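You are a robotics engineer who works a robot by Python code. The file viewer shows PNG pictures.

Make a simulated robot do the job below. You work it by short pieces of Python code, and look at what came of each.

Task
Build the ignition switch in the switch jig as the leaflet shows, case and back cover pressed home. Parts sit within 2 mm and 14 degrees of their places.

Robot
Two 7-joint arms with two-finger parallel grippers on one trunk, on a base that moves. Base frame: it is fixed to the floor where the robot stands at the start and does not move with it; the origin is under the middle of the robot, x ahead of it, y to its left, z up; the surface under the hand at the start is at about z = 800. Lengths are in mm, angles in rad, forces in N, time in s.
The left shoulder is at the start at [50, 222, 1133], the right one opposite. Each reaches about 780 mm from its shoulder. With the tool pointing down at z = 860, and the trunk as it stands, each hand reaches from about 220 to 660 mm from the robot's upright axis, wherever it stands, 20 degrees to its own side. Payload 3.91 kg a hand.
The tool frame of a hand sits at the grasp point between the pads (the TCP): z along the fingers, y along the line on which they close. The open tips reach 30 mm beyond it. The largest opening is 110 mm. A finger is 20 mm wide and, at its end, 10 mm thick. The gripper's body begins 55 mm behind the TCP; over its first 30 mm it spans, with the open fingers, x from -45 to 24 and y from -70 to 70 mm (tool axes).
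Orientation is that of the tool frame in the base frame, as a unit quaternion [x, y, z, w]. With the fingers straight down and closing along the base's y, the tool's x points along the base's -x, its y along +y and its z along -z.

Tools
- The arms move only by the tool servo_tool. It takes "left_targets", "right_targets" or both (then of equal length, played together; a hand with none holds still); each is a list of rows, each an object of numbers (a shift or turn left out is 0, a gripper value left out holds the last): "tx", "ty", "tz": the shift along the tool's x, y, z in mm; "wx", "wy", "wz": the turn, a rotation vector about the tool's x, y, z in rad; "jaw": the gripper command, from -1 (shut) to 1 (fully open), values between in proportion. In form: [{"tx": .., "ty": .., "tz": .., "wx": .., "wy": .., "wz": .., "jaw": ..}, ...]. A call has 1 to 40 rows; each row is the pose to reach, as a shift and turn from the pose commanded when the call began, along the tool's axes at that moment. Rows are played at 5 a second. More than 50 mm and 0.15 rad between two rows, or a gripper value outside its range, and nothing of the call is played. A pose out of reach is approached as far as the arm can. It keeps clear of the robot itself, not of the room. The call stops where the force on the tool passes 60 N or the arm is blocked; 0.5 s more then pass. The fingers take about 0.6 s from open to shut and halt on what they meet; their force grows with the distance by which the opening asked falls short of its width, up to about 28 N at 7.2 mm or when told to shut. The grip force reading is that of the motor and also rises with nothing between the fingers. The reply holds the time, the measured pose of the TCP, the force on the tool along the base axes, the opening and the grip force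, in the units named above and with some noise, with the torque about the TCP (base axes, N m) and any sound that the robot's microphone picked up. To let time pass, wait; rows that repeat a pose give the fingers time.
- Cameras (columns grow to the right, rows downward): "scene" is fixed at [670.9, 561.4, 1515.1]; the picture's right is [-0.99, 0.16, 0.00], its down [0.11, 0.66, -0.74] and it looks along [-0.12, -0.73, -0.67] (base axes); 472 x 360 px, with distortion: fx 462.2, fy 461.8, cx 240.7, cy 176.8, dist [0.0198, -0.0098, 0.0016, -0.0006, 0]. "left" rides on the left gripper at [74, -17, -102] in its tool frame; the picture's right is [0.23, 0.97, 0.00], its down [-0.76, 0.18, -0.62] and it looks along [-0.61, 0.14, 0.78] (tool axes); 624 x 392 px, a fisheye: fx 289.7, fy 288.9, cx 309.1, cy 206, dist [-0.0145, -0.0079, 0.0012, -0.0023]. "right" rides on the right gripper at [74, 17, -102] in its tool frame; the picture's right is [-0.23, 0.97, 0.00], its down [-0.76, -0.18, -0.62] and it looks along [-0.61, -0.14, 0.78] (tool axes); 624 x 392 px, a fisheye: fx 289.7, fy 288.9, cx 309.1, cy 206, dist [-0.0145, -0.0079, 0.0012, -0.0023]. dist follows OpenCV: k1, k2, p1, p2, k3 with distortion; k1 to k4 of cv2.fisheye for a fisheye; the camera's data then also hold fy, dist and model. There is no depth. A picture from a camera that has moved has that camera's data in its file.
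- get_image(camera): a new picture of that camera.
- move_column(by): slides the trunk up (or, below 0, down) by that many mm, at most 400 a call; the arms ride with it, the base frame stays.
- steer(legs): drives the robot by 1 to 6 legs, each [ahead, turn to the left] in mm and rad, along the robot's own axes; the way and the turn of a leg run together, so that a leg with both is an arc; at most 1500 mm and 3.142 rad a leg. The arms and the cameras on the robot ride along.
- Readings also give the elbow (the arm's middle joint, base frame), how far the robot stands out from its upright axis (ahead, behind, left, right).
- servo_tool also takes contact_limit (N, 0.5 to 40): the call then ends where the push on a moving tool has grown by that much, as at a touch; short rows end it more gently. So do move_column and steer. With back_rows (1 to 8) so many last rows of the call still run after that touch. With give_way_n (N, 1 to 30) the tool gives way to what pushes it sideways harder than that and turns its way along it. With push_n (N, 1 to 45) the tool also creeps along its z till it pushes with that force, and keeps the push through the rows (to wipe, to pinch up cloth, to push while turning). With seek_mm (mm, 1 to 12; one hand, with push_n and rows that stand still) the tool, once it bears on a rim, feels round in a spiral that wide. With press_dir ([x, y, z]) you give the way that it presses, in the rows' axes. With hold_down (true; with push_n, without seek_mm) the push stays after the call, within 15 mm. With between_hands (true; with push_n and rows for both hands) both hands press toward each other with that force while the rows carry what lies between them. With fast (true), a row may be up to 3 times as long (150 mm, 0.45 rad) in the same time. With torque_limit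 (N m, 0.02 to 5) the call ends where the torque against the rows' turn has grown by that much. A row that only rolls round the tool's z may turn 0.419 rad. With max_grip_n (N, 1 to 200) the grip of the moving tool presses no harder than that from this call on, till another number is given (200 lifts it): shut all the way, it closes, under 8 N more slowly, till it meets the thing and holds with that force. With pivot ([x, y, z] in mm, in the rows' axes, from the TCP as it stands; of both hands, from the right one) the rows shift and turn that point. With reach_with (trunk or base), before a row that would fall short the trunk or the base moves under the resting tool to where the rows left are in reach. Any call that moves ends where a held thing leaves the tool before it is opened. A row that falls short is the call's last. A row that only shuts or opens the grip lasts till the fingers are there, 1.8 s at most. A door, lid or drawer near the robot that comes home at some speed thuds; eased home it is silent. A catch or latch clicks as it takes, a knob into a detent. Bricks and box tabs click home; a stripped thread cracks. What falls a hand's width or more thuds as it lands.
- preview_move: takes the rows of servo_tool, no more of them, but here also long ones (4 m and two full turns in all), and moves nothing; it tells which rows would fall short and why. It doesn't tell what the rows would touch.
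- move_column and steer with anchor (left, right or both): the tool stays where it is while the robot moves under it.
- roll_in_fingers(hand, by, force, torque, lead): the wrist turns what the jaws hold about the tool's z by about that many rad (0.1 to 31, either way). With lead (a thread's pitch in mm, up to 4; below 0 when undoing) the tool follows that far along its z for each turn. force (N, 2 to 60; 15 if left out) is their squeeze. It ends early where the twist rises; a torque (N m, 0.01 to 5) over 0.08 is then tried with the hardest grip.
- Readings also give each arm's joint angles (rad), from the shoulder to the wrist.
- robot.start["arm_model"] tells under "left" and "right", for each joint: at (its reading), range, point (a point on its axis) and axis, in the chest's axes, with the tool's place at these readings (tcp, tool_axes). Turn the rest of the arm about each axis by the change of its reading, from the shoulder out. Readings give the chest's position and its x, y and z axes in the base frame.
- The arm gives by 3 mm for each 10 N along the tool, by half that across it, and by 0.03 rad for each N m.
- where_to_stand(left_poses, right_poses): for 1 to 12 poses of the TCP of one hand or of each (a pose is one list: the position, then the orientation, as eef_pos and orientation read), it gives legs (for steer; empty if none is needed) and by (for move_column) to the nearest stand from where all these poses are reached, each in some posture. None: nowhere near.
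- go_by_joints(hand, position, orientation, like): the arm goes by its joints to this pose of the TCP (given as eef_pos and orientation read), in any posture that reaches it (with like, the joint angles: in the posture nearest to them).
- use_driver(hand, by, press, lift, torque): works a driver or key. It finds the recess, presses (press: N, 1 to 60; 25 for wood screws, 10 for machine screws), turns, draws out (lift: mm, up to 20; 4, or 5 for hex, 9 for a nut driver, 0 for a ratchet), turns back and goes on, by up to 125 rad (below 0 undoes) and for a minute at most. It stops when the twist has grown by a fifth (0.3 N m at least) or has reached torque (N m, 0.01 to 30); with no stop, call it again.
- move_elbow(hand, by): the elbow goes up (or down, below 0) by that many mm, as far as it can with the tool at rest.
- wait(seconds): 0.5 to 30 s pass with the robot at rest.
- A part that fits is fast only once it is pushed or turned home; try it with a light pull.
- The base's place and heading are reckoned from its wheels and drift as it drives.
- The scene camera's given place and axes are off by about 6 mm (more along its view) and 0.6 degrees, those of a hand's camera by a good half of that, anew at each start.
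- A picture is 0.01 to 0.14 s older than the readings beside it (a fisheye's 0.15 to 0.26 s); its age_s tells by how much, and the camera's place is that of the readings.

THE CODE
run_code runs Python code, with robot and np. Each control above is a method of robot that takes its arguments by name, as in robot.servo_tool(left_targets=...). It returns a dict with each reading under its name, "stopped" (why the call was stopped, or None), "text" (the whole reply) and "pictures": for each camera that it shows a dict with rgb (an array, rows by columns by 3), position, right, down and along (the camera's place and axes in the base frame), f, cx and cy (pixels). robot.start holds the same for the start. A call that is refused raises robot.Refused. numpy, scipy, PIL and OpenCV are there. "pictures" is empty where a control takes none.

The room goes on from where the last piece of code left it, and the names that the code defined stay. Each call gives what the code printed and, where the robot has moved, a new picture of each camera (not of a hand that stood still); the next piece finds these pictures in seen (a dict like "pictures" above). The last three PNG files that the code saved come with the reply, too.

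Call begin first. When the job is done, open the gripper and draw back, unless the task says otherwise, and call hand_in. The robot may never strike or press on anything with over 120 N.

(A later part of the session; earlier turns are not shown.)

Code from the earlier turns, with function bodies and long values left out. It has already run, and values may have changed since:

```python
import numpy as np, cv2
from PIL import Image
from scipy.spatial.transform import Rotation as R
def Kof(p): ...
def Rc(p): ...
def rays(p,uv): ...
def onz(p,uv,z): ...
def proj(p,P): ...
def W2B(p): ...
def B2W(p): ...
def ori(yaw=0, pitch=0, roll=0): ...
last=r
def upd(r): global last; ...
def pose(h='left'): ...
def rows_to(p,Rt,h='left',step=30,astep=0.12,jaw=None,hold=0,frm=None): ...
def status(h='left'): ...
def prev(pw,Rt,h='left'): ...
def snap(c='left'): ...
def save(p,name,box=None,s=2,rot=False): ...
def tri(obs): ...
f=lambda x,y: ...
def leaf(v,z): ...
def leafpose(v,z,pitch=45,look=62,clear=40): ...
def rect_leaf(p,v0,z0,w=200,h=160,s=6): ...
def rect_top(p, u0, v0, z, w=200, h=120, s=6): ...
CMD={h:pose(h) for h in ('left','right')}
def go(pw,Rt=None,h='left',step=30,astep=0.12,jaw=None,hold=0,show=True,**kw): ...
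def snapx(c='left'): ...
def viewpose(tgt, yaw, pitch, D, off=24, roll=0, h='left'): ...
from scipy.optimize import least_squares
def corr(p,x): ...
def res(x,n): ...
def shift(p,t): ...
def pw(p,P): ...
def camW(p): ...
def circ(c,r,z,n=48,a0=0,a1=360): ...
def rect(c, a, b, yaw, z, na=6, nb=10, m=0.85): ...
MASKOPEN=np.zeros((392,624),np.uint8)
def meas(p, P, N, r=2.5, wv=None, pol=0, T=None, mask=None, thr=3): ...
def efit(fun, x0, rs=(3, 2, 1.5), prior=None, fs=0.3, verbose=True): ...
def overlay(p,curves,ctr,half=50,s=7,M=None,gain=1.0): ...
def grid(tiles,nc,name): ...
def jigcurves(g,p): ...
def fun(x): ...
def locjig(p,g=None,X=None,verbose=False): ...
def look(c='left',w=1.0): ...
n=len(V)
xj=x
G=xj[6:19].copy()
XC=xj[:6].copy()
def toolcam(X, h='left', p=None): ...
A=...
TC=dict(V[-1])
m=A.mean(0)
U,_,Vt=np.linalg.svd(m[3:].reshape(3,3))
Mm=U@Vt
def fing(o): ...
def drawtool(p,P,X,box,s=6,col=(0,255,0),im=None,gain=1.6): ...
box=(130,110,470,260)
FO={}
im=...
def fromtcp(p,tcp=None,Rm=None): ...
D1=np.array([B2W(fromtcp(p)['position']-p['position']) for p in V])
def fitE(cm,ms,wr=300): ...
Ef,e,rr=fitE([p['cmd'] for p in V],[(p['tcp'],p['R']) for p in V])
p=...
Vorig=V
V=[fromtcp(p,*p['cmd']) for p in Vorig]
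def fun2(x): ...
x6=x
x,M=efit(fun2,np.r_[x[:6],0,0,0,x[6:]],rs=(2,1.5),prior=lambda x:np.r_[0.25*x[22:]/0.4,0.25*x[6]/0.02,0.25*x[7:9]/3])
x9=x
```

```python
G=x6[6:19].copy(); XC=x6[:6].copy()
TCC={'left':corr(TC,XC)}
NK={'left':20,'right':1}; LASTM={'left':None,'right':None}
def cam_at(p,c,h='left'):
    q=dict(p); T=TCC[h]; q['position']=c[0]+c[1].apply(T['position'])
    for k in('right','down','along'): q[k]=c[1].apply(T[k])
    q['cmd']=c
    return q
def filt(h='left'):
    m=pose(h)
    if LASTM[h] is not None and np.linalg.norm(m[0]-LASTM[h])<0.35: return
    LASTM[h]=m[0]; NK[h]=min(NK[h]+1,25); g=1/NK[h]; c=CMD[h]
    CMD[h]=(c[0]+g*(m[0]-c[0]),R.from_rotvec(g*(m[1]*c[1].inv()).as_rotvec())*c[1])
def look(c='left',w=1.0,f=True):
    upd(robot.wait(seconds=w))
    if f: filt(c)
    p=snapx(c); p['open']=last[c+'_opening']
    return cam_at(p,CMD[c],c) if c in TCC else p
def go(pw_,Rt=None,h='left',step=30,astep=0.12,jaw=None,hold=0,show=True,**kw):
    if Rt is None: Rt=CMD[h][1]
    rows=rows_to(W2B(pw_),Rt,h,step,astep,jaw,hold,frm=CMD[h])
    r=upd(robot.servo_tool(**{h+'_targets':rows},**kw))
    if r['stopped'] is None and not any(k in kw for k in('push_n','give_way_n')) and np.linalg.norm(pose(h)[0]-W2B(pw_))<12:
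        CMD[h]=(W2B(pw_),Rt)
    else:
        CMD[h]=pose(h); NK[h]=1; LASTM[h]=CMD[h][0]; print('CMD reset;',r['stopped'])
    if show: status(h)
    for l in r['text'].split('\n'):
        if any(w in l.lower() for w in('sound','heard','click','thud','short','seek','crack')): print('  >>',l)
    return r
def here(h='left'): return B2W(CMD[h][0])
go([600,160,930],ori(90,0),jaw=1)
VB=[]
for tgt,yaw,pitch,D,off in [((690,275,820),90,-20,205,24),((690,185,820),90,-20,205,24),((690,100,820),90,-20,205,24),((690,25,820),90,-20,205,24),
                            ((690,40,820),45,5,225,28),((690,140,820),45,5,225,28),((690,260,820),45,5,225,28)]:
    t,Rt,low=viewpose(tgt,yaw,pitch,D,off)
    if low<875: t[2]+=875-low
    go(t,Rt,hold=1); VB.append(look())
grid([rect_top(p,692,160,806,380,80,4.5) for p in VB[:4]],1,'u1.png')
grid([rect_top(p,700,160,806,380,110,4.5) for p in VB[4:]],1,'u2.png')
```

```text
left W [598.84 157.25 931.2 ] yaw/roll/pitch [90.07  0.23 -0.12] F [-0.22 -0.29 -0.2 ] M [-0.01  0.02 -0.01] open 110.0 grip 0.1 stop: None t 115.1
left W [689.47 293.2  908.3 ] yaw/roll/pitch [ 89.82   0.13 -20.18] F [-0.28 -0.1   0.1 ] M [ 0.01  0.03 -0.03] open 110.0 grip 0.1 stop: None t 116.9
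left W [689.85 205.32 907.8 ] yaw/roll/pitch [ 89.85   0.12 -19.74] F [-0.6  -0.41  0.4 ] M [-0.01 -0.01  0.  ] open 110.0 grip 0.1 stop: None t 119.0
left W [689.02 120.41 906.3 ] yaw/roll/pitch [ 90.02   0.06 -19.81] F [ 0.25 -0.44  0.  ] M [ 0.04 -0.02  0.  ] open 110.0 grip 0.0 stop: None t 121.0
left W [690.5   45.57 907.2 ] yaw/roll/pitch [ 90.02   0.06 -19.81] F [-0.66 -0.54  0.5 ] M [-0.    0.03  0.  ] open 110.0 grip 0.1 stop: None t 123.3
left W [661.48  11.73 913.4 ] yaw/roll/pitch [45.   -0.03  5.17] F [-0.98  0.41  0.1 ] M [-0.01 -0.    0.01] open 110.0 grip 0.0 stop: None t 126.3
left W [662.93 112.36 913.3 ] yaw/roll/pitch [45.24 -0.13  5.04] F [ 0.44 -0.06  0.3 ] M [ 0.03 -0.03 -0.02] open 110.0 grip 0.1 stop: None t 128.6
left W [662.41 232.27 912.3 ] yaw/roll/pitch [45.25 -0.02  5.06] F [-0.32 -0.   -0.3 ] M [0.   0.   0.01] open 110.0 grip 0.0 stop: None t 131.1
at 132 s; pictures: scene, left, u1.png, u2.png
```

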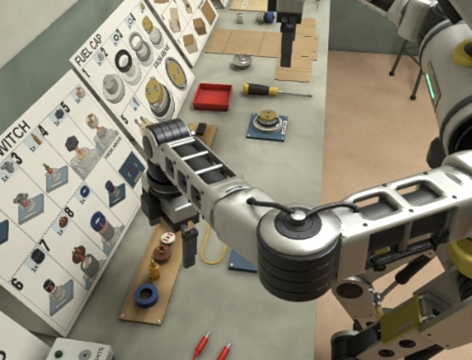

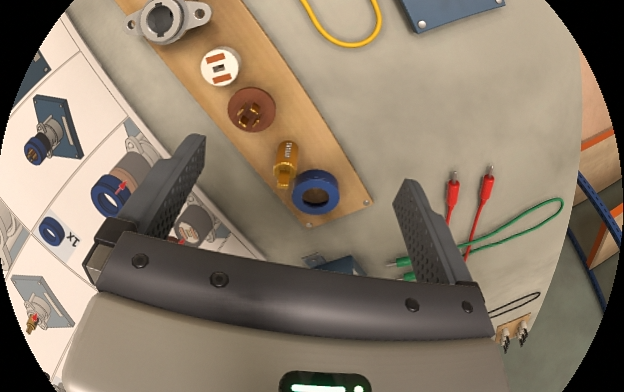

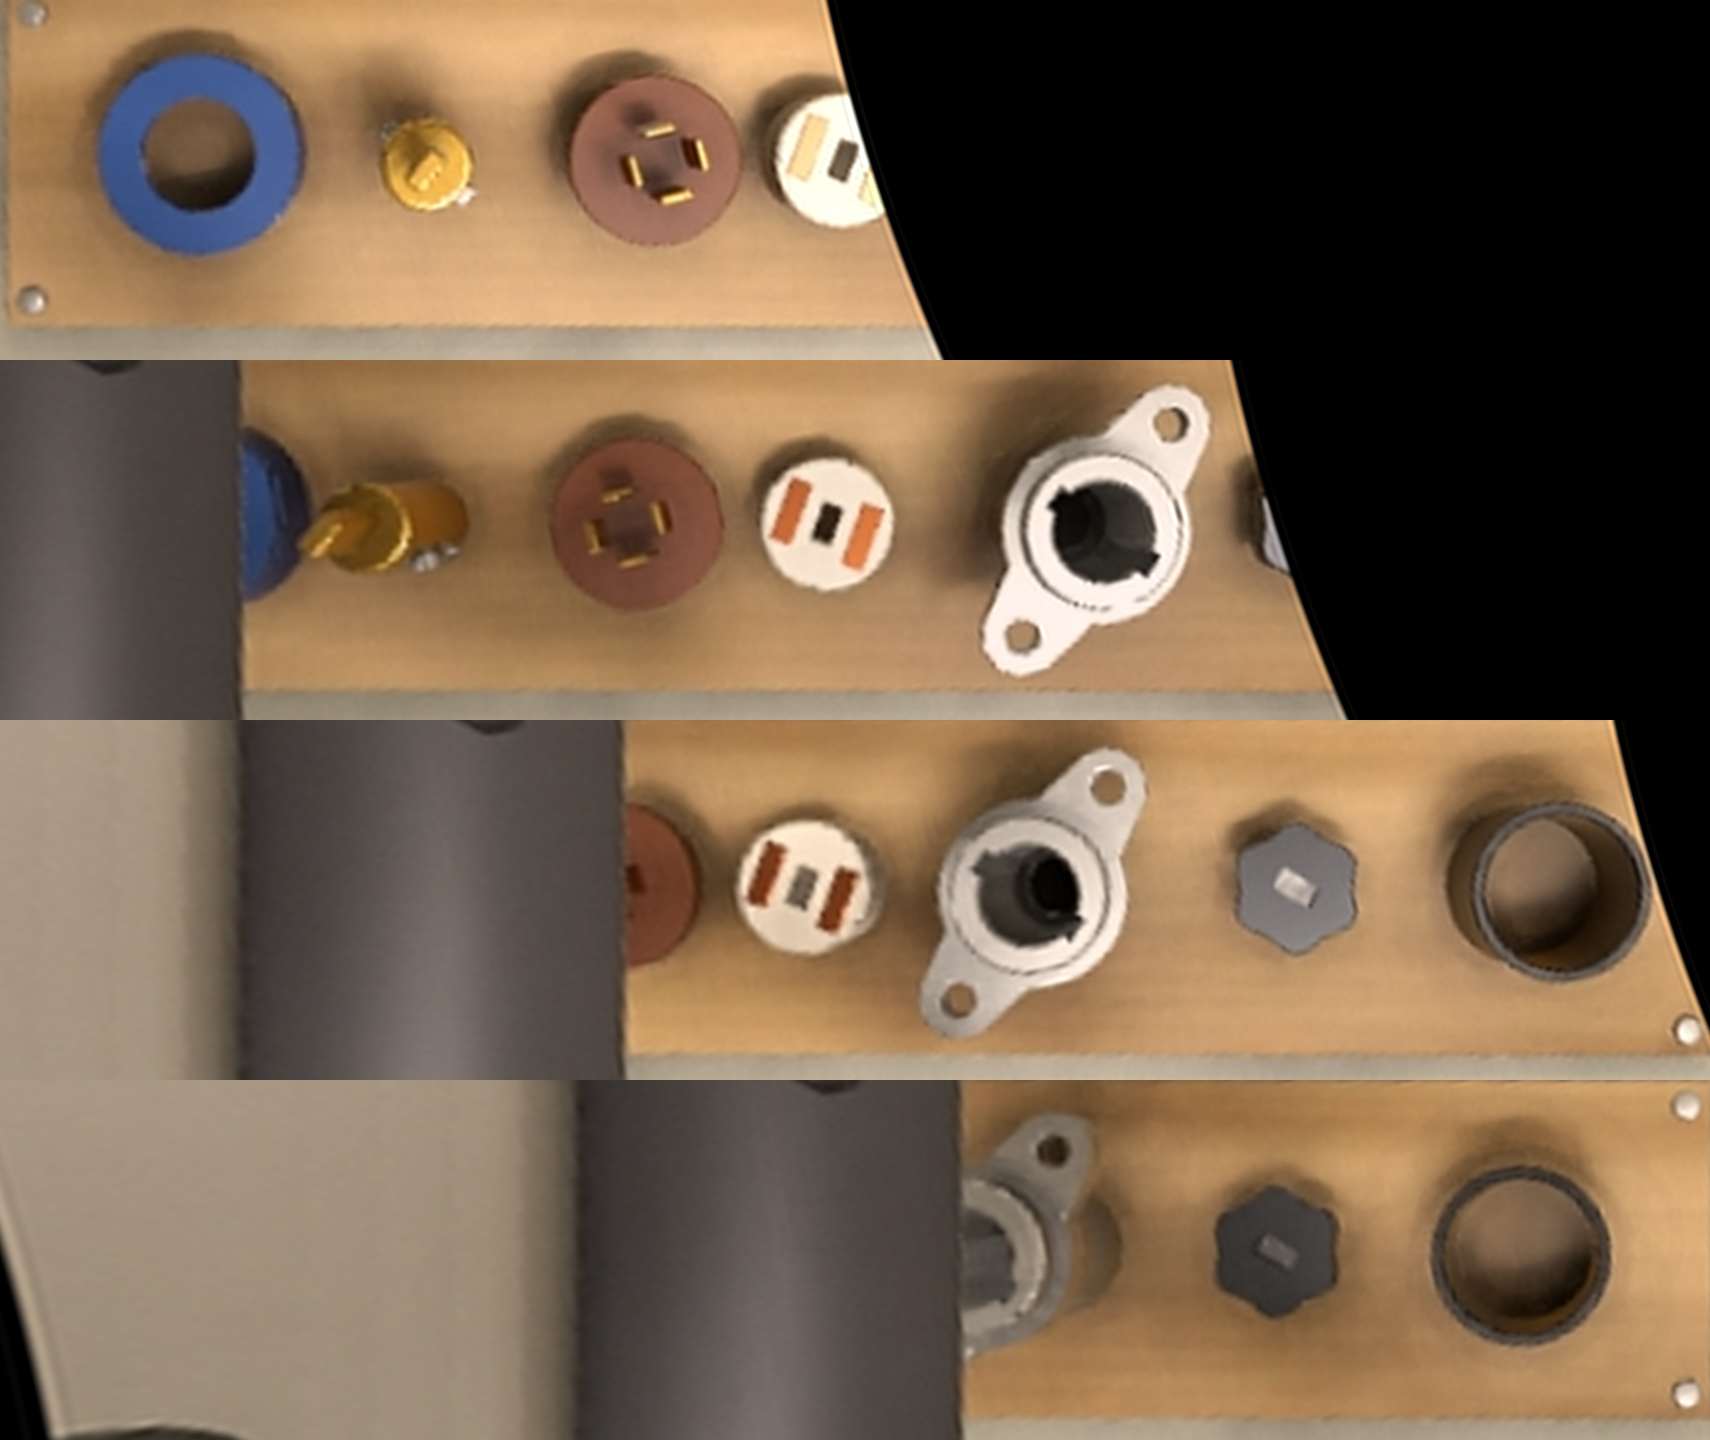

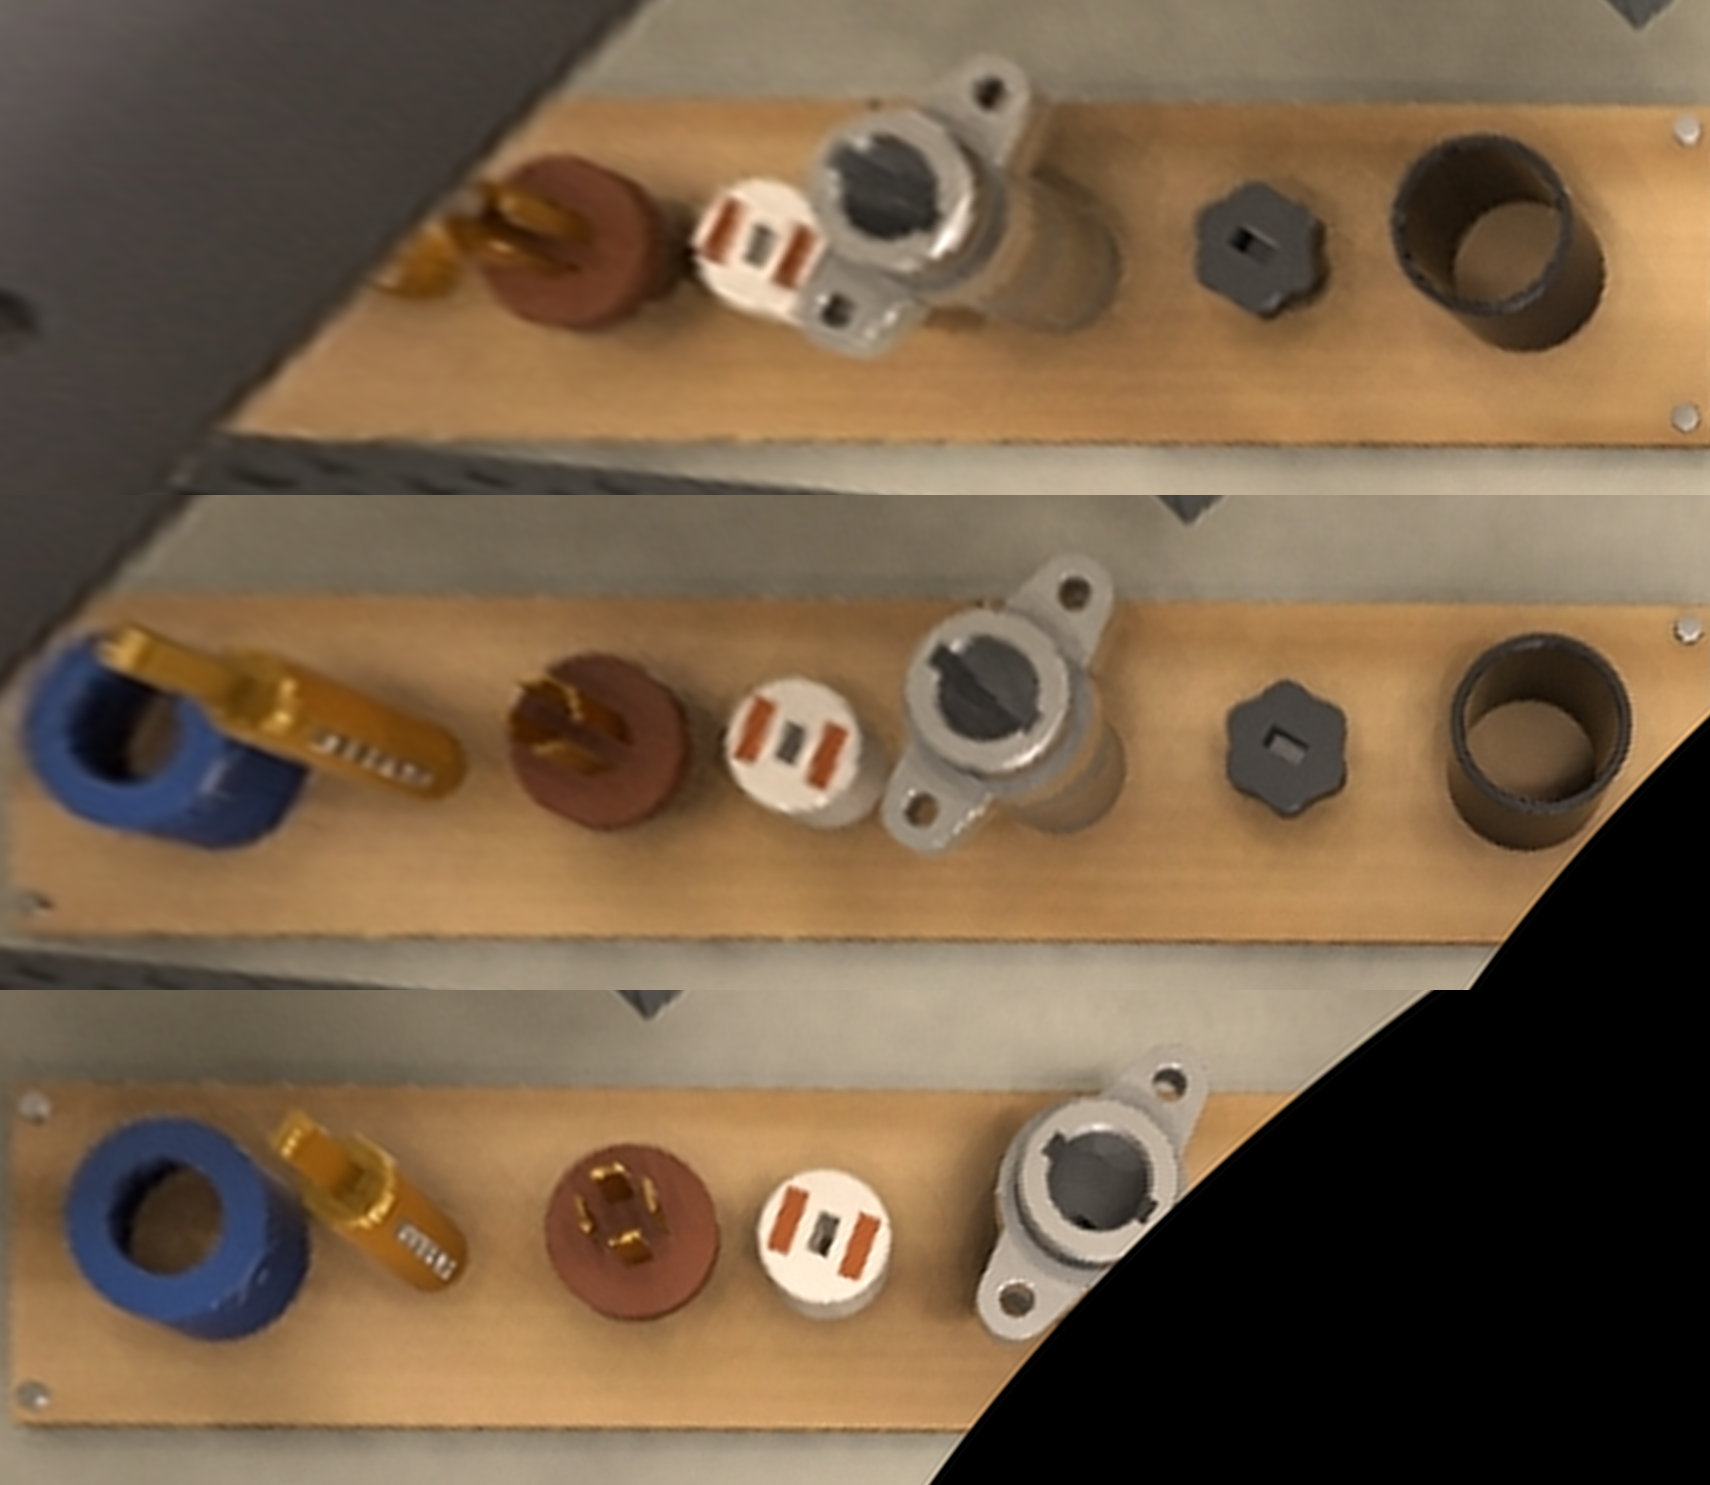

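```python
def rect_side(p,u0,v0,z0,w=200,h=80,s=8,az=0):
    a,b=np.meshgrid(np.arange(-w/2,w/2,1/s),np.arange(h/2,-h/2,-1/s))
    e=np.array([np.sin(np.radians(az)),-np.cos(np.radians(az))])
    P=np.stack([u0+a*e[0],v0+a*e[1],z0+b],-1)
    uv=pw(p,P.reshape(-1,3)).reshape(a.shape+(2,)).astype(np.float32)
    return cv2.remap(p['rgb'],uv[...,0],uv[...,1],cv2.INTER_LANCZOS4)
def persp(p,tgt,w=80,h=80,s=8,gain=1.0):
    # virtual pinhole aimed at tgt, upright
    c=camW(p); d=np.array(tgt,float)-c; d/=np.linalg.norm(d)
    e1=np.cross(d,[0,0,1.]); 
    if np.linalg.norm(e1)<0.15: e1=np.cross(d,[1.,0,0])
    e1/=np.linalg.norm(e1); e2=np.cross(e1,d)
    a,b=np.meshgrid(np.arange(-w/2,w/2,1/s),np.arange(h/2,-h/2,-1/s))
    P=np.array(tgt,float)+a[...,None]*e1+b[...,None]*e2
    uv=pw(p,P.reshape(-1,3)).reshape(a.shape+(2,)).astype(np.float32)
    im=cv2.remap(p['rgb'],uv[...,0],uv[...,1],cv2.INTER_LANCZOS4)
    return np.clip(255*(im/255.)**(1/gain),0,255).astype(np.uint8)
go([660,265,935],ori(0,25))
for i,v in enumerate([275,180,75]):
    go([665,v+17,900],ori(0,48),hold=1); p=look(); VB.append(p); print(camW(p))
    Image.fromarray(persp(p,[695,v,822],170,90,9,1.2)).save(f'u{i}.png')
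```

```text
left W [660.49 267.08 934.9 ] yaw/roll/pitch [-0.31  0.21 25.14] F [ 0.09  0.03 -0.2 ] M [-0.04 -0.01 -0.02] open 110.0 grip 0.0 stop: None t 134.0
left W [665.41 292.59 900.7 ] yaw/roll/pitch [-0.19 -0.07 48.  ] F [ 1.14 -0.25  0.7 ] M [ 0.03 -0.01  0.  ] open 110.0 grip 0.0 stop: None t 135.3
[533.79 273.95 909.17]
left W [664.64 196.51 901.9 ] yaw/roll/pitch [-0.14  0.01 47.83] F [ 0.03 -0.09  0.2 ] M [-0.    0.01 -0.01] open 110.0 grip 0.1 stop: None t 137.7
[533.77 178.9  909.22]
left W [665.21  92.13 900.3 ] yaw/roll/pitch [ 0.02  0.08 47.92] F [0.63 0.63 0.2 ] M [-0.01 -0.03  0.02] open 110.0 grip 0.1 stop: None t 140.0
[533.79  73.93 909.16]
at 141 s; pictures: scene, left, u0.png, u1.png, u2.png
```

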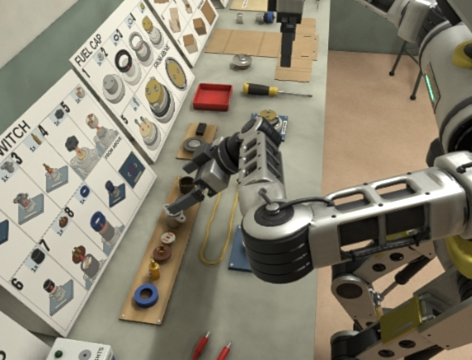

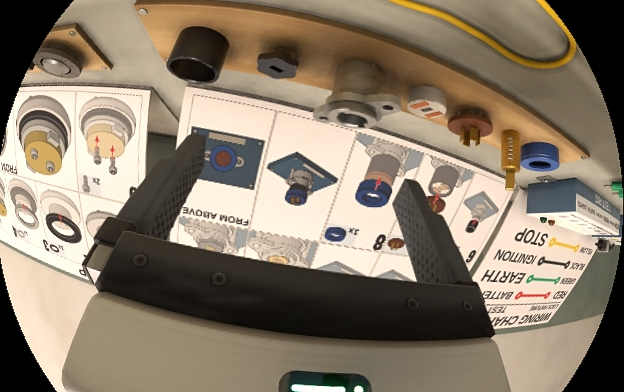

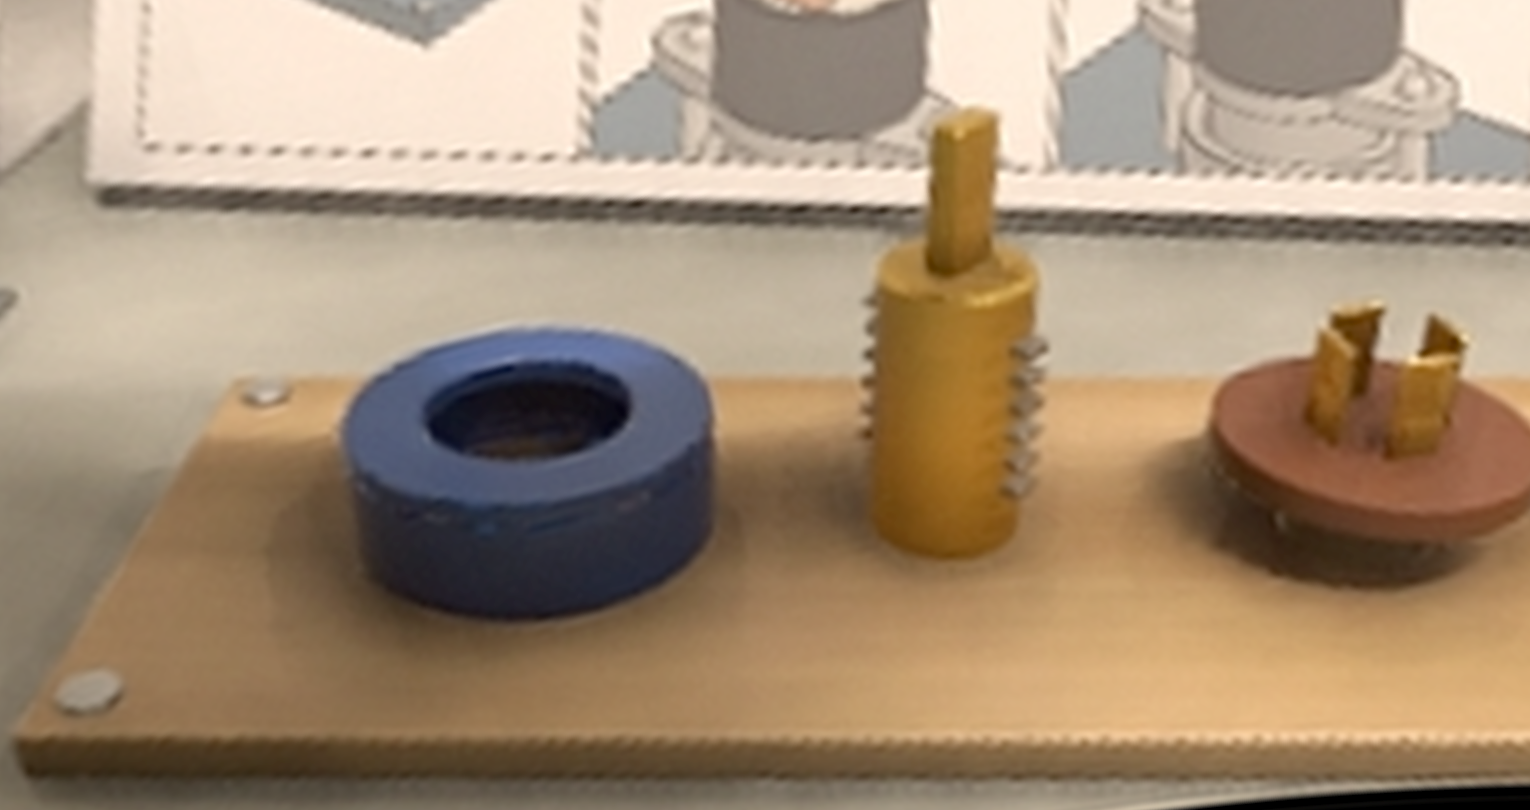

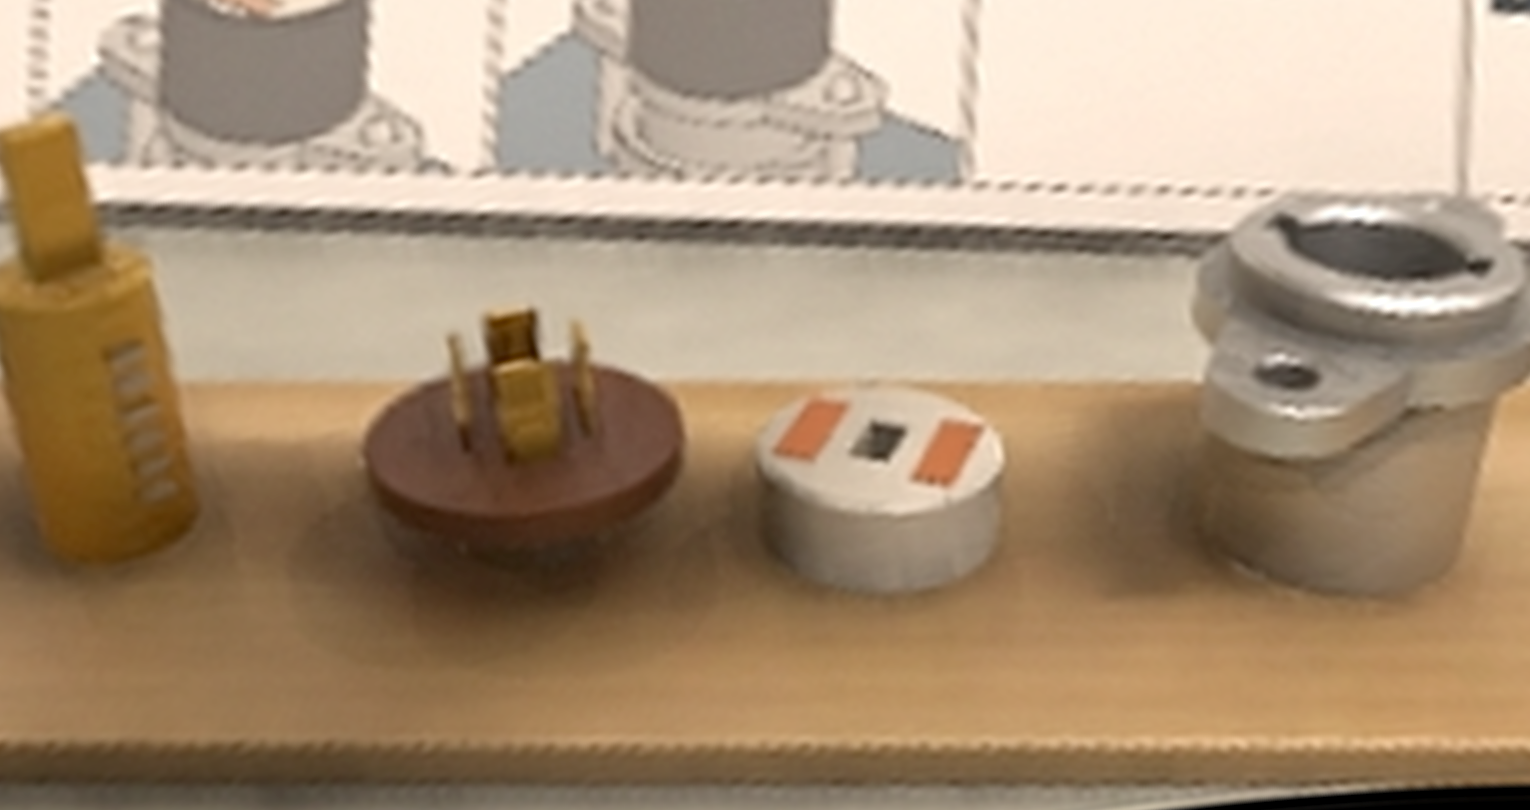

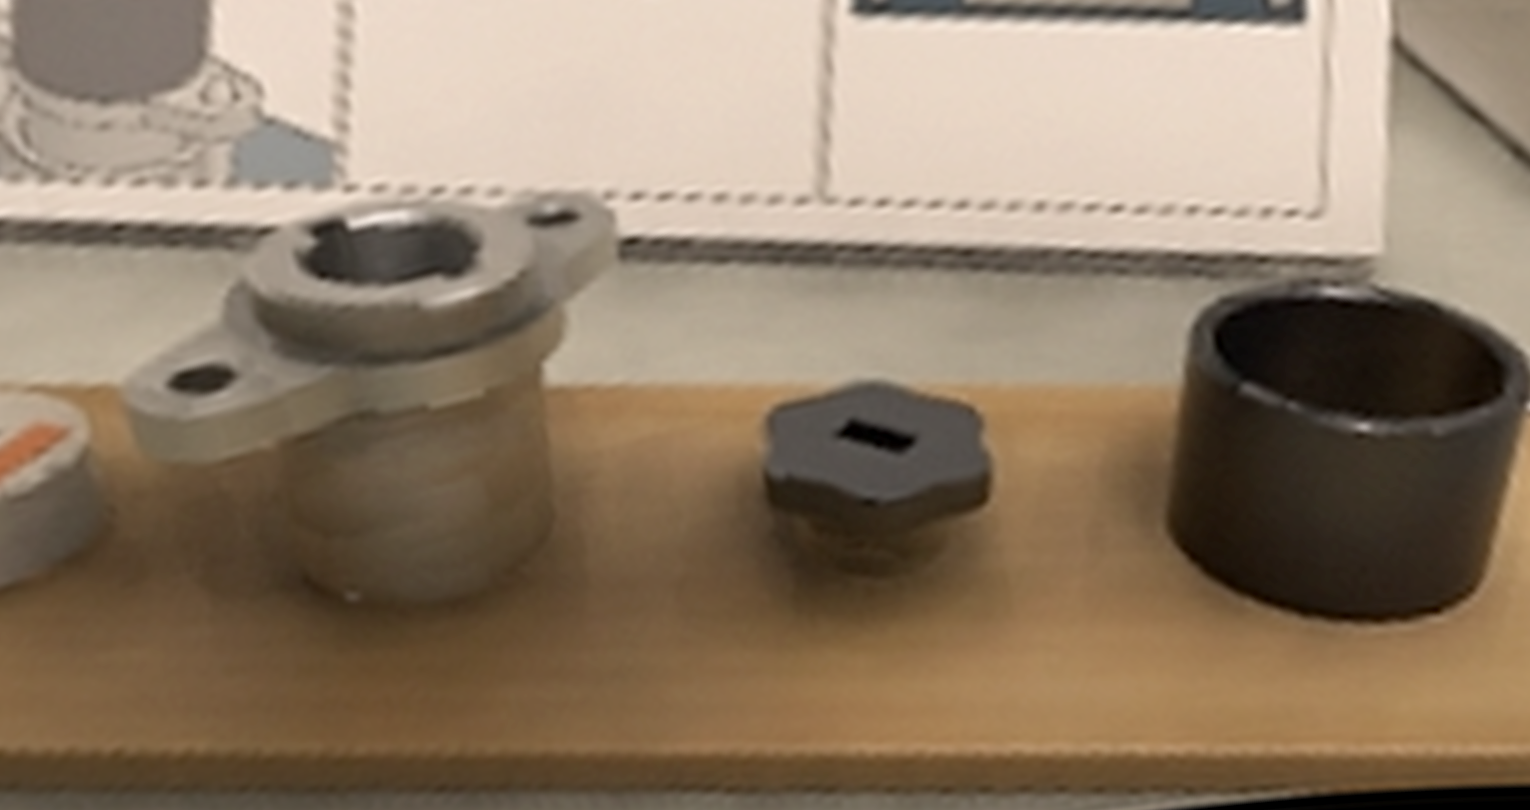

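```python
def farside(p,P,N,m=0.0): return ((camW(p)-P)*N).sum(1)<m
def sil(p,c,r,z0,z1,n=6):
    # silhouette lines of an upright cylinder
    cw=camW(p); d=cw[:2]-np.array(c[:2]); D=np.linalg.norm(d); a0=np.arctan2(d[1],d[0]); da=np.arccos(min(r/D,0.999))
    P=[];N=[]
    for s in(1,-1):
        e=np.array([np.cos(a0+s*da),np.sin(a0+s*da),0])
        for z in np.linspace(z0,z1,n): P.append([c[0]+r*e[0],c[1]+r*e[1],z]); N.append(e)
    return np.array(P),np.array(N),np.tile([0,0,1.],(2*n,1))
def star(c,r0,a,yaw,z,n=60):
    t=np.linspace(0,2*np.pi,n,endpoint=False); r=r0-a*np.cos(6*t); dr=6*a*np.sin(6*t); A=t+np.radians(yaw)
    P=np.c_[c[0]+r*np.cos(A),c[1]+r*np.sin(A),np.full(n,float(z))]
    T=np.c_[dr*np.cos(A)-r*np.sin(A),dr*np.sin(A)+r*np.cos(A)]; T/=np.linalg.norm(T,axis=1)[:,None]
    return P,np.c_[T[:,1],-T[:,0],np.zeros(n)]
def e2(y): return np.array([np.cos(np.radians(y)),np.sin(np.radians(y))])
O=lambda **k: dict(mask=MASKOPEN,**k)
def m_blue(g,p):
    L=[]
    P,N=circ(g[:2],g[2],g[3],40); L.append((p,P,N,O(wv=[1,0,-1],pol=1,vis=farside(p,P,N,-3))))
    P,N=circ(g[:2],g[4],g[3],24); L.append((p,P,N,O()))
    P,N,T=sil(p,g[:2],g[2],808,g[3]-2,4); L.append((p,P,N,O(wv=[1,0,-1],pol=1,T=T,vis=np.full(8,np.linalg.norm(camW(p)[:2]-g[:2])>60))))
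    return L
def m_brown(g,p):
    P,N=circ(g[:2],g[2],g[3],48); return [(p,P,N,O())]
def m_white(g,p):
    L=[]; P,N=circ(g[:2],g[2],g[3],40); L.append((p,P,N,O(wv=[0,0,1],pol=-1)))
    for s in(1,-1):
        P,N=rect(g[:2]+s*g[5]*e2(g[4]+90),g[6],g[7],g[4],g[3],8,2,0.7); L.append((p,P,N,O(wv=[0,0,1],pol=1)))
    P,N=rect(g[:2],g[8],g[9],g[4],g[3],5,3,0.6); L.append((p,P,N,O(pol=1)))
    return L
def m_cam(g,p):
    L=[]; P,N=star(g[:2],g[2],g[5],g[4],g[3]); L.append((p,P,N,O(wv=[1,0,-1],pol=1,vis=farside(p,P,N,5))))
    P,N=rect(g[:2],g[6],g[7],g[4],g[3],5,3,0.6); L.append((p,P,N,O()))
    return L
def m_case(g,p):
    L=[]
    P,N=circ(g[:2],g[2],g[3],40); L.append((p,P,N,O(wv=[1,0,0],pol=1,vis=farside(p,P,N,-3))))
    P,N,T=sil(p,g[:2],g[2],808,g[3]-2,5); L.append((p,P,N,O(wv=[1,0,0],pol=1,T=T,vis=np.full(10,np.linalg.norm(camW(p)[:2]-g[:2])>60))))
    P,N=circ(g[:2],g[2],g[4],40); L.append((p,P,N,O(wv=[1,0,0],pol=1,vis=~farside(p,P,N,10))))
    return L
def m_hous(g,p,mask=None):
    # u,v,bore r,top z,yaw,hole dist,hole r,flange z,ear r,flange r
    L=[]
    for a in(-65,115):
        P,N=circ(g[:2],g[2],g[3],12,g[4]+a,g[4]+a+140); L.append((p,P,N,O(pol=1)))
    for s in(0,180):
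        c=g[:2]+g[5]*e2(g[4]+s)
        P,N=circ(c,g[6],g[7],12); L.append((p,P,N,O(pol=1)))
        P,N=circ(c,g[8],g[7],10,g[4]+s-60,g[4]+s+72); L.append((p,P,N,O(wv=[0,0,1],pol=-1)))
        P,N=circ(g[:2],g[9],g[7],12,g[4]+s+40,g[4]+s+148); L.append((p,P,N,O(wv=[0,0,1],pol=-1,vis=((camW(p)-P)*N).sum(1)>-60)))
    return L
def m_barrel(g,p):
    # u,v,r,shoulder z,yaw,a,b,top z
    L=[]; far=np.linalg.norm(camW(p)[:2]-g[:2])>50
    P,N,T=sil(p,g[:2],g[2],808,g[3]-2,10); L.append((p,P,N,O(T=T,vis=np.full(20,far))))
    P,N=circ(g[:2],g[2],g[3],24); L.append((p,P,N,O(vis=farside(p,P,N,0))))
    return L
def m_board(g,p):
    P,N=rect(g[:2],g[2],g[3],g[4],g[5],6,60,0.95); return [(p,P,N,O(wv=[1,0,-1],pol=-1,vis=farside(p,P,N,0)&(np.linalg.norm(P-camW(p),axis=1)<280)))]
MOD=dict(blue=m_blue,brown=m_brown,white=m_white,cam=m_cam,case=m_case,hous=m_hous,barrel=m_barrel,board=m_board)
PG=dict(blue=[697,303,21,821,12],brown=[696,207,18,816],white=[696,165,13.5,815,-18,7.7,6.3,2.3,4,2.2],cam=[694.5,64,13,816,58,0.7,4.2,2.3],case=[694,11,18,829,805],hous=[695,115,9,840,-35,24.5,3,835,7.5,18],barrel=[696,255,8.5,838],board=[696.5,158,37.5,190,-0.3,805])
PG={k:np.array(v,float) for k,v in PG.items()}
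def sees(p,g):
    q=pw(p,[g[0],g[1],820])[0]
    return 20<q[1]<260 and 60<q[0]<560 and MASKOPEN[int(q[1]),int(q[0])]==0 and np.linalg.norm(camW(p)-[g[0],g[1],820])<255
for k in PG:
    vs=[p for p in VB if k=='board' or sees(p,PG[k])]
    print(k,len(vs),end=' ')
    g0=PG[k].copy()
    PG[k],M=efit(lambda g:sum([MOD[k](g,p) for p in vs],[]),PG[k],rs=(4,3,2),prior=lambda g:0.1*(g-g0))
    print('   ',PG[k])
def showpart(k,vs,name,half=45,s=5,nc=4,z=820):
    grid([overlay(p,[c[1] for c in MOD[k](PG[k],p)],[PG[k][0],PG[k][1],z],half,s,gain=1.2) for p in vs],nc,name)
tl=[]
for k in ['hous','cam','white','barrel']:
    vs=[p for p in VB if sees(p,PG[k])]; vs=[vs[0],vs[len(vs)//2-1],vs[-2],vs[-1]]
    tl+=[overlay(p,[c[1] for c in MOD[k](PG[k],p)],[PG[k][0],PG[k][1],{'hous':832,'barrel':830}.get(k,816)],{'hous':60,'barrel':42}.get(k,30),{'hous':7/2,'barrel':5}.get(k,7).__class__ is float and 3 or {'barrel':5}.get(k,7),gain=1.2) for p in vs]
tl=[cv2.resize(t,(420,420)) for t in tl]
grid(tl,4,'u1.png')
```

```text
blue 4 n 213 median |res| 0.295
    [698.27 302.66  20.96 819.35  11.83]
brown 6 n 287 median |res| 0.575
    [696.38 206.66  18.12 817.97]
white 7 n 678 median |res| 0.429
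    [695.61 166.62  13.88 816.92 -20.18   7.99   7.     2.41   4.23   2.28]
cam 6 n 318 median |res| 0.416
    [694.9   62.98  12.84 818.09  59.72  -0.79   4.18   2.05]
case 6 n 280 median |res| 0.408
    [694.6   11.09  17.85 829.   806.03]
hous 7 n 494 median |res| 0.626
    [695.35 114.9    9.47 840.8  -35.21  24.94   3.18 835.91   7.31  18.04]
barrel 5 n 143 median |res| 0.531
    [696.72 255.05   8.36 837.52]
board 10 n 468 median |res| 0.478
    [695.87 158.66  37.73 189.52  -0.46 804.86]
at 141 s; pictures: u1.png
```

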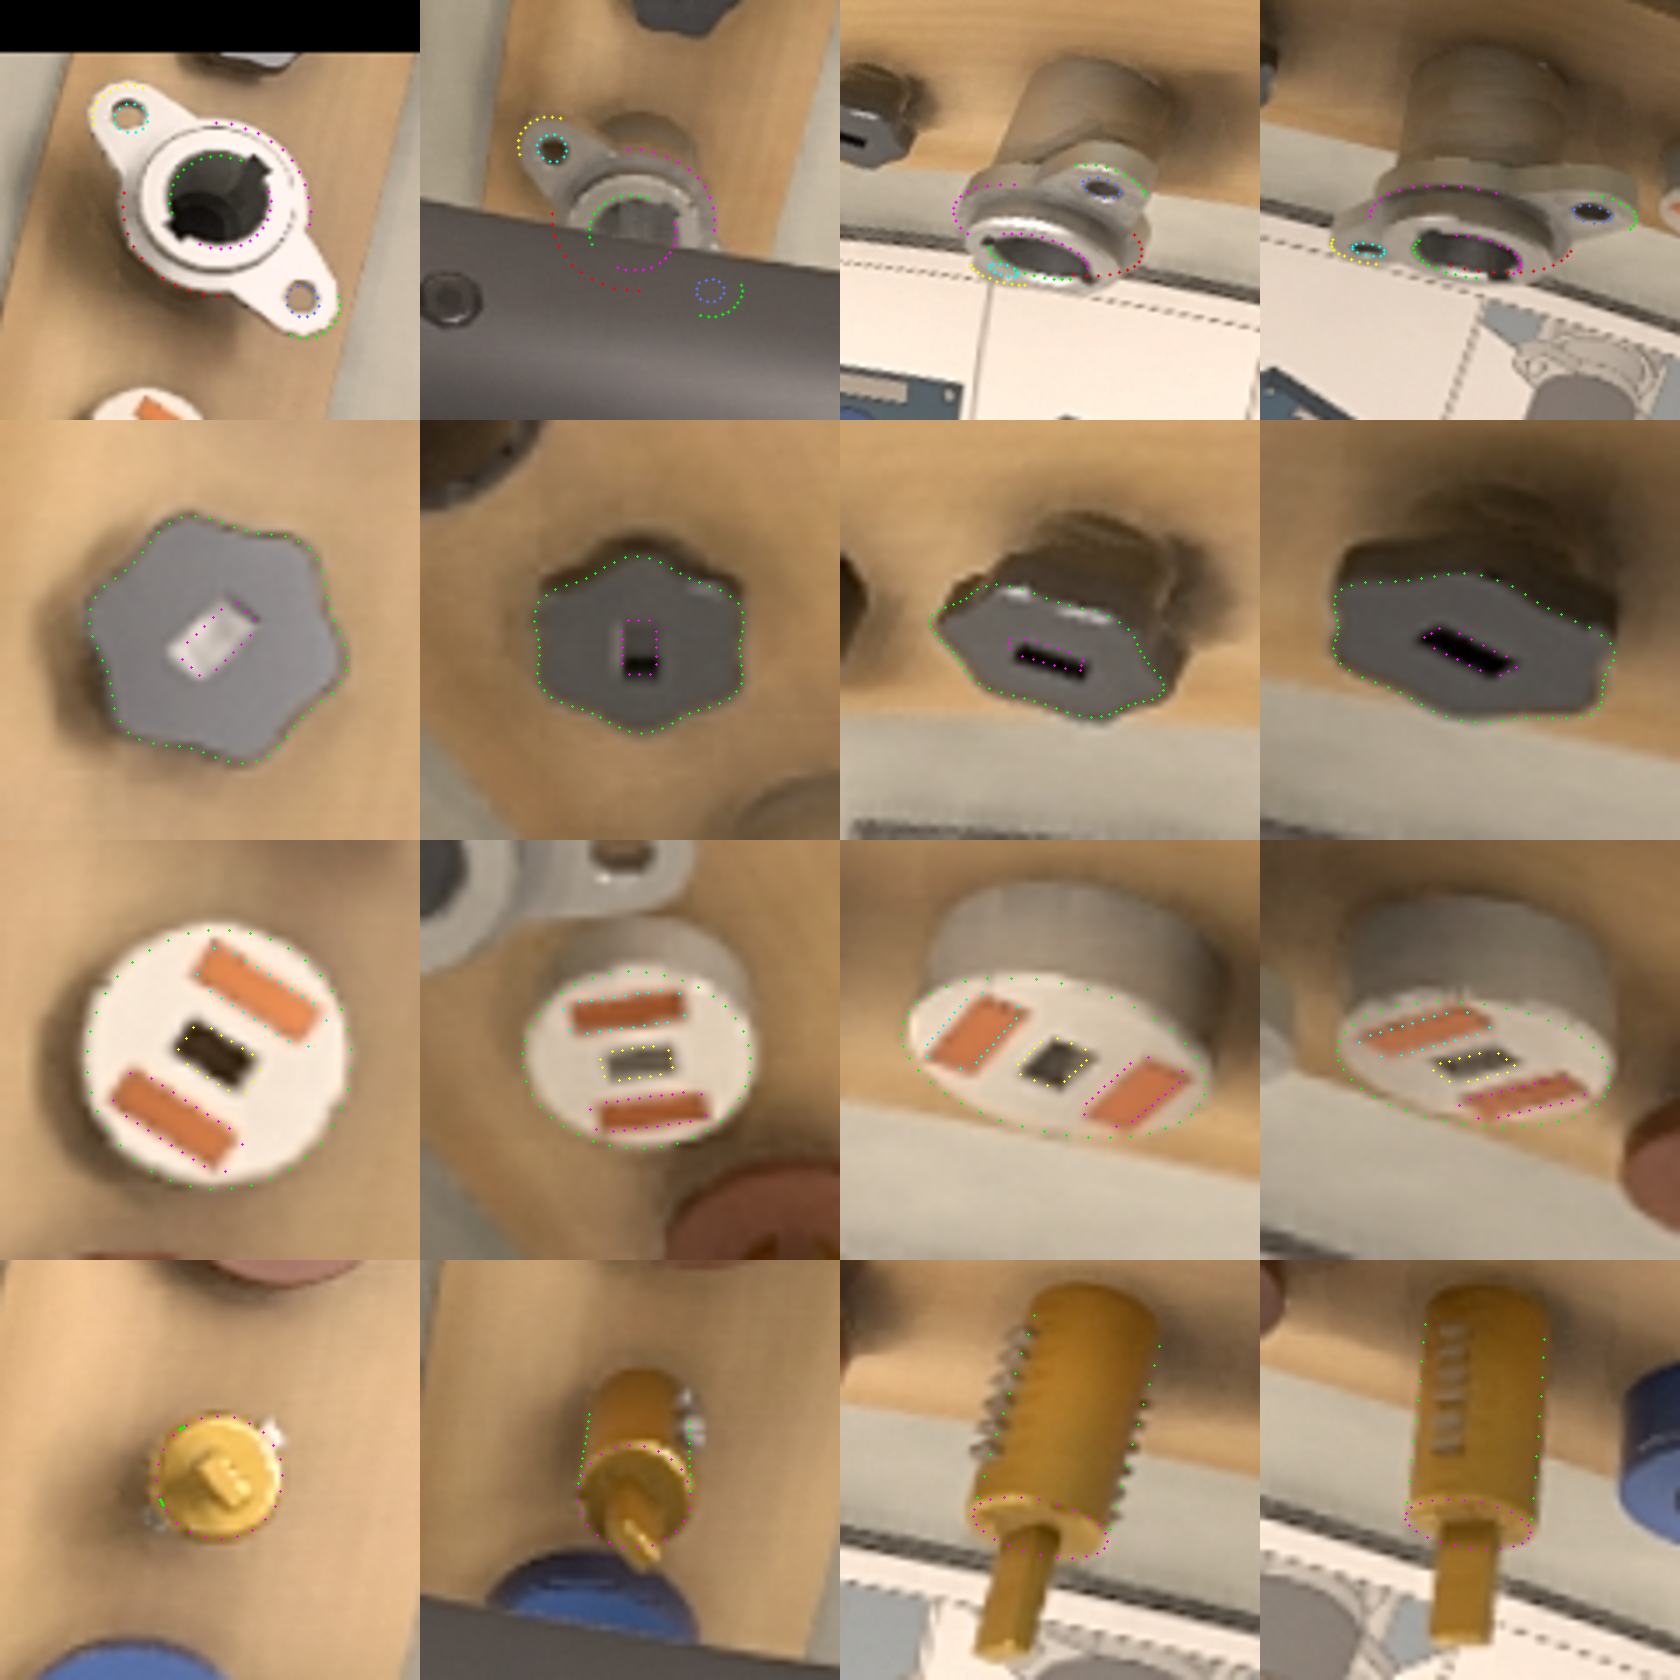

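```python
def boxsil(p,c,a,b,yaw,z0,z1,n=8):
    cw=camW(p); C=np.array([np.array(c[:2])+sa*a*e2(yaw)+sb*b*e2(yaw+90) for sa in(1,-1) for sb in(1,-1)])
    d=np.array(c[:2])-cw[:2]; d/=np.linalg.norm(d); l=np.array([-d[1],d[0]])
    t=((C-cw[:2])@l)/((C-cw[:2])@d)
    P=[];N=[]
    for i,s in((t.argmax(),1),(t.argmin(),-1)):
        for z in np.linspace(z0,z1,n): P.append([*C[i],z]); N.append([*(s*l),0])
    return np.array(P),np.array(N),np.tile([0,0,1.],(2*n,1))
def m_barrel(g,p):
    L=[]; far=np.linalg.norm(camW(p)[:2]-g[:2])>50; low=np.linalg.norm(camW(p)[:2]-g[:2])>110
    P,N,T=sil(p,g[:2],g[2],808,g[3]-2,10); L.append((p,P,N,O(T=T,vis=np.full(20,far))))
    P,N=circ(g[:2],g[2],g[3],24); L.append((p,P,N,O(vis=farside(p,P,N,0))))
    P,N,T=boxsil(p,g[:2],g[5],g[6],g[4],g[3]+7,g[7]-2); L.append((p,P,N,O(T=T,vis=np.full(16,low))))
    P,N=rect(g[:2],g[5]-0.3,g[6]-0.3,g[4],g[7],4,2,0.6); L.append((p,P,N,O(vis=farside(p,P,N,0))))
    return L
MOD['barrel']=m_barrel
PG['barrel']=np.r_[PG['barrel'][:4],-36,3.7,1.8,856]
keys=list(PG); idx=np.cumsum([0]+[len(PG[k]) for k in keys]); nv=len(VB)
SEE={k:[i for i,p in enumerate(VB) if k=='board' or sees(p,PG[k])] for k in keys}
def funB(x):
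    L=[]; Q=[shift(p,x[idx[-1]+3*i:idx[-1]+3*i+3]) for i,p in enumerate(VB)]
    for j,k in enumerate(keys):
        for i in SEE[k]: L+=MOD[k](x[idx[j]:idx[j+1]],Q[i])
    return L
x0=np.r_[np.concatenate([PG[k] for k in keys]),np.zeros(3*nv)]
x,M=efit(funB,x0,rs=(3,2,1.5),prior=lambda x:np.r_[0.05*(x-x0)[:idx[-1]],1.0*x[idx[-1]:]])
for j,k in enumerate(keys): PG[k]=x[idx[j]:idx[j+1]]; print(k,PG[k])
TB=x[idx[-1]:].reshape(nv,3); print(TB.T)
VBs=[shift(p,t) for p,t in zip(VB,TB)]
k='barrel'; vs=[VBs[i] for i in SEE[k]]
grid([overlay(p,[c[1] for c in MOD[k](PG[k],p)],[PG[k][0],PG[k][1],838],40,7,gain=1.2) for p in vs],3,'u1.png')
grid([rect_top(VBs[0],*PG['barrel'][:2],856,30,30,20),rect_top(VBs[0],*PG['barrel'][:2],830,30,30,20),rect_top(VBs[0],*PG['brown'][:2],830,30,30,20),rect_top(VBs[1],*PG['brown'][:2],830,30,30,20),rect_top(VBs[6],*PG['brown'][:2],830,30,30,20),rect_top(VBs[8],*PG['brown'][:2],830,30,30,20)],3,'u2.png')
```

```text
n 2959 median |res| 0.188
blue [697.47 302.68  20.76 819.68  11.84]
brown [695.83 206.77  18.02 818.41]
white [695.79 166.77  13.88 817.09 -20.22   8.     6.95   2.44   4.26   2.29]
cam [695.5   62.74  12.8  818.57  59.6   -0.82   4.28   2.28]
case [695.29  10.94  17.78 829.63 806.44]
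hous [695.63 114.74   9.51 841.18 -35.09  24.97   3.16 836.25   7.31  18.01]
barrel [696.3  255.09   8.51 837.5  -33.67   3.57   2.13 854.38]
board [695.71 158.75  37.68 189.6   -0.15 805.4 ]
[[-1.03 -0.43  0.11  0.8   0.84  1.25 -0.17 -1.14 -0.58  0.78]
 [-0.24  0.54 -0.27 -0.35 -0.19  0.12  0.31  0.8  -0.44  0.18]
 [-0.12 -0.07 -0.47 -0.72  0.03  0.16 -0.1   0.1   0.59  0.57]]
at 141 s; pictures: u1.png, u2.png
```

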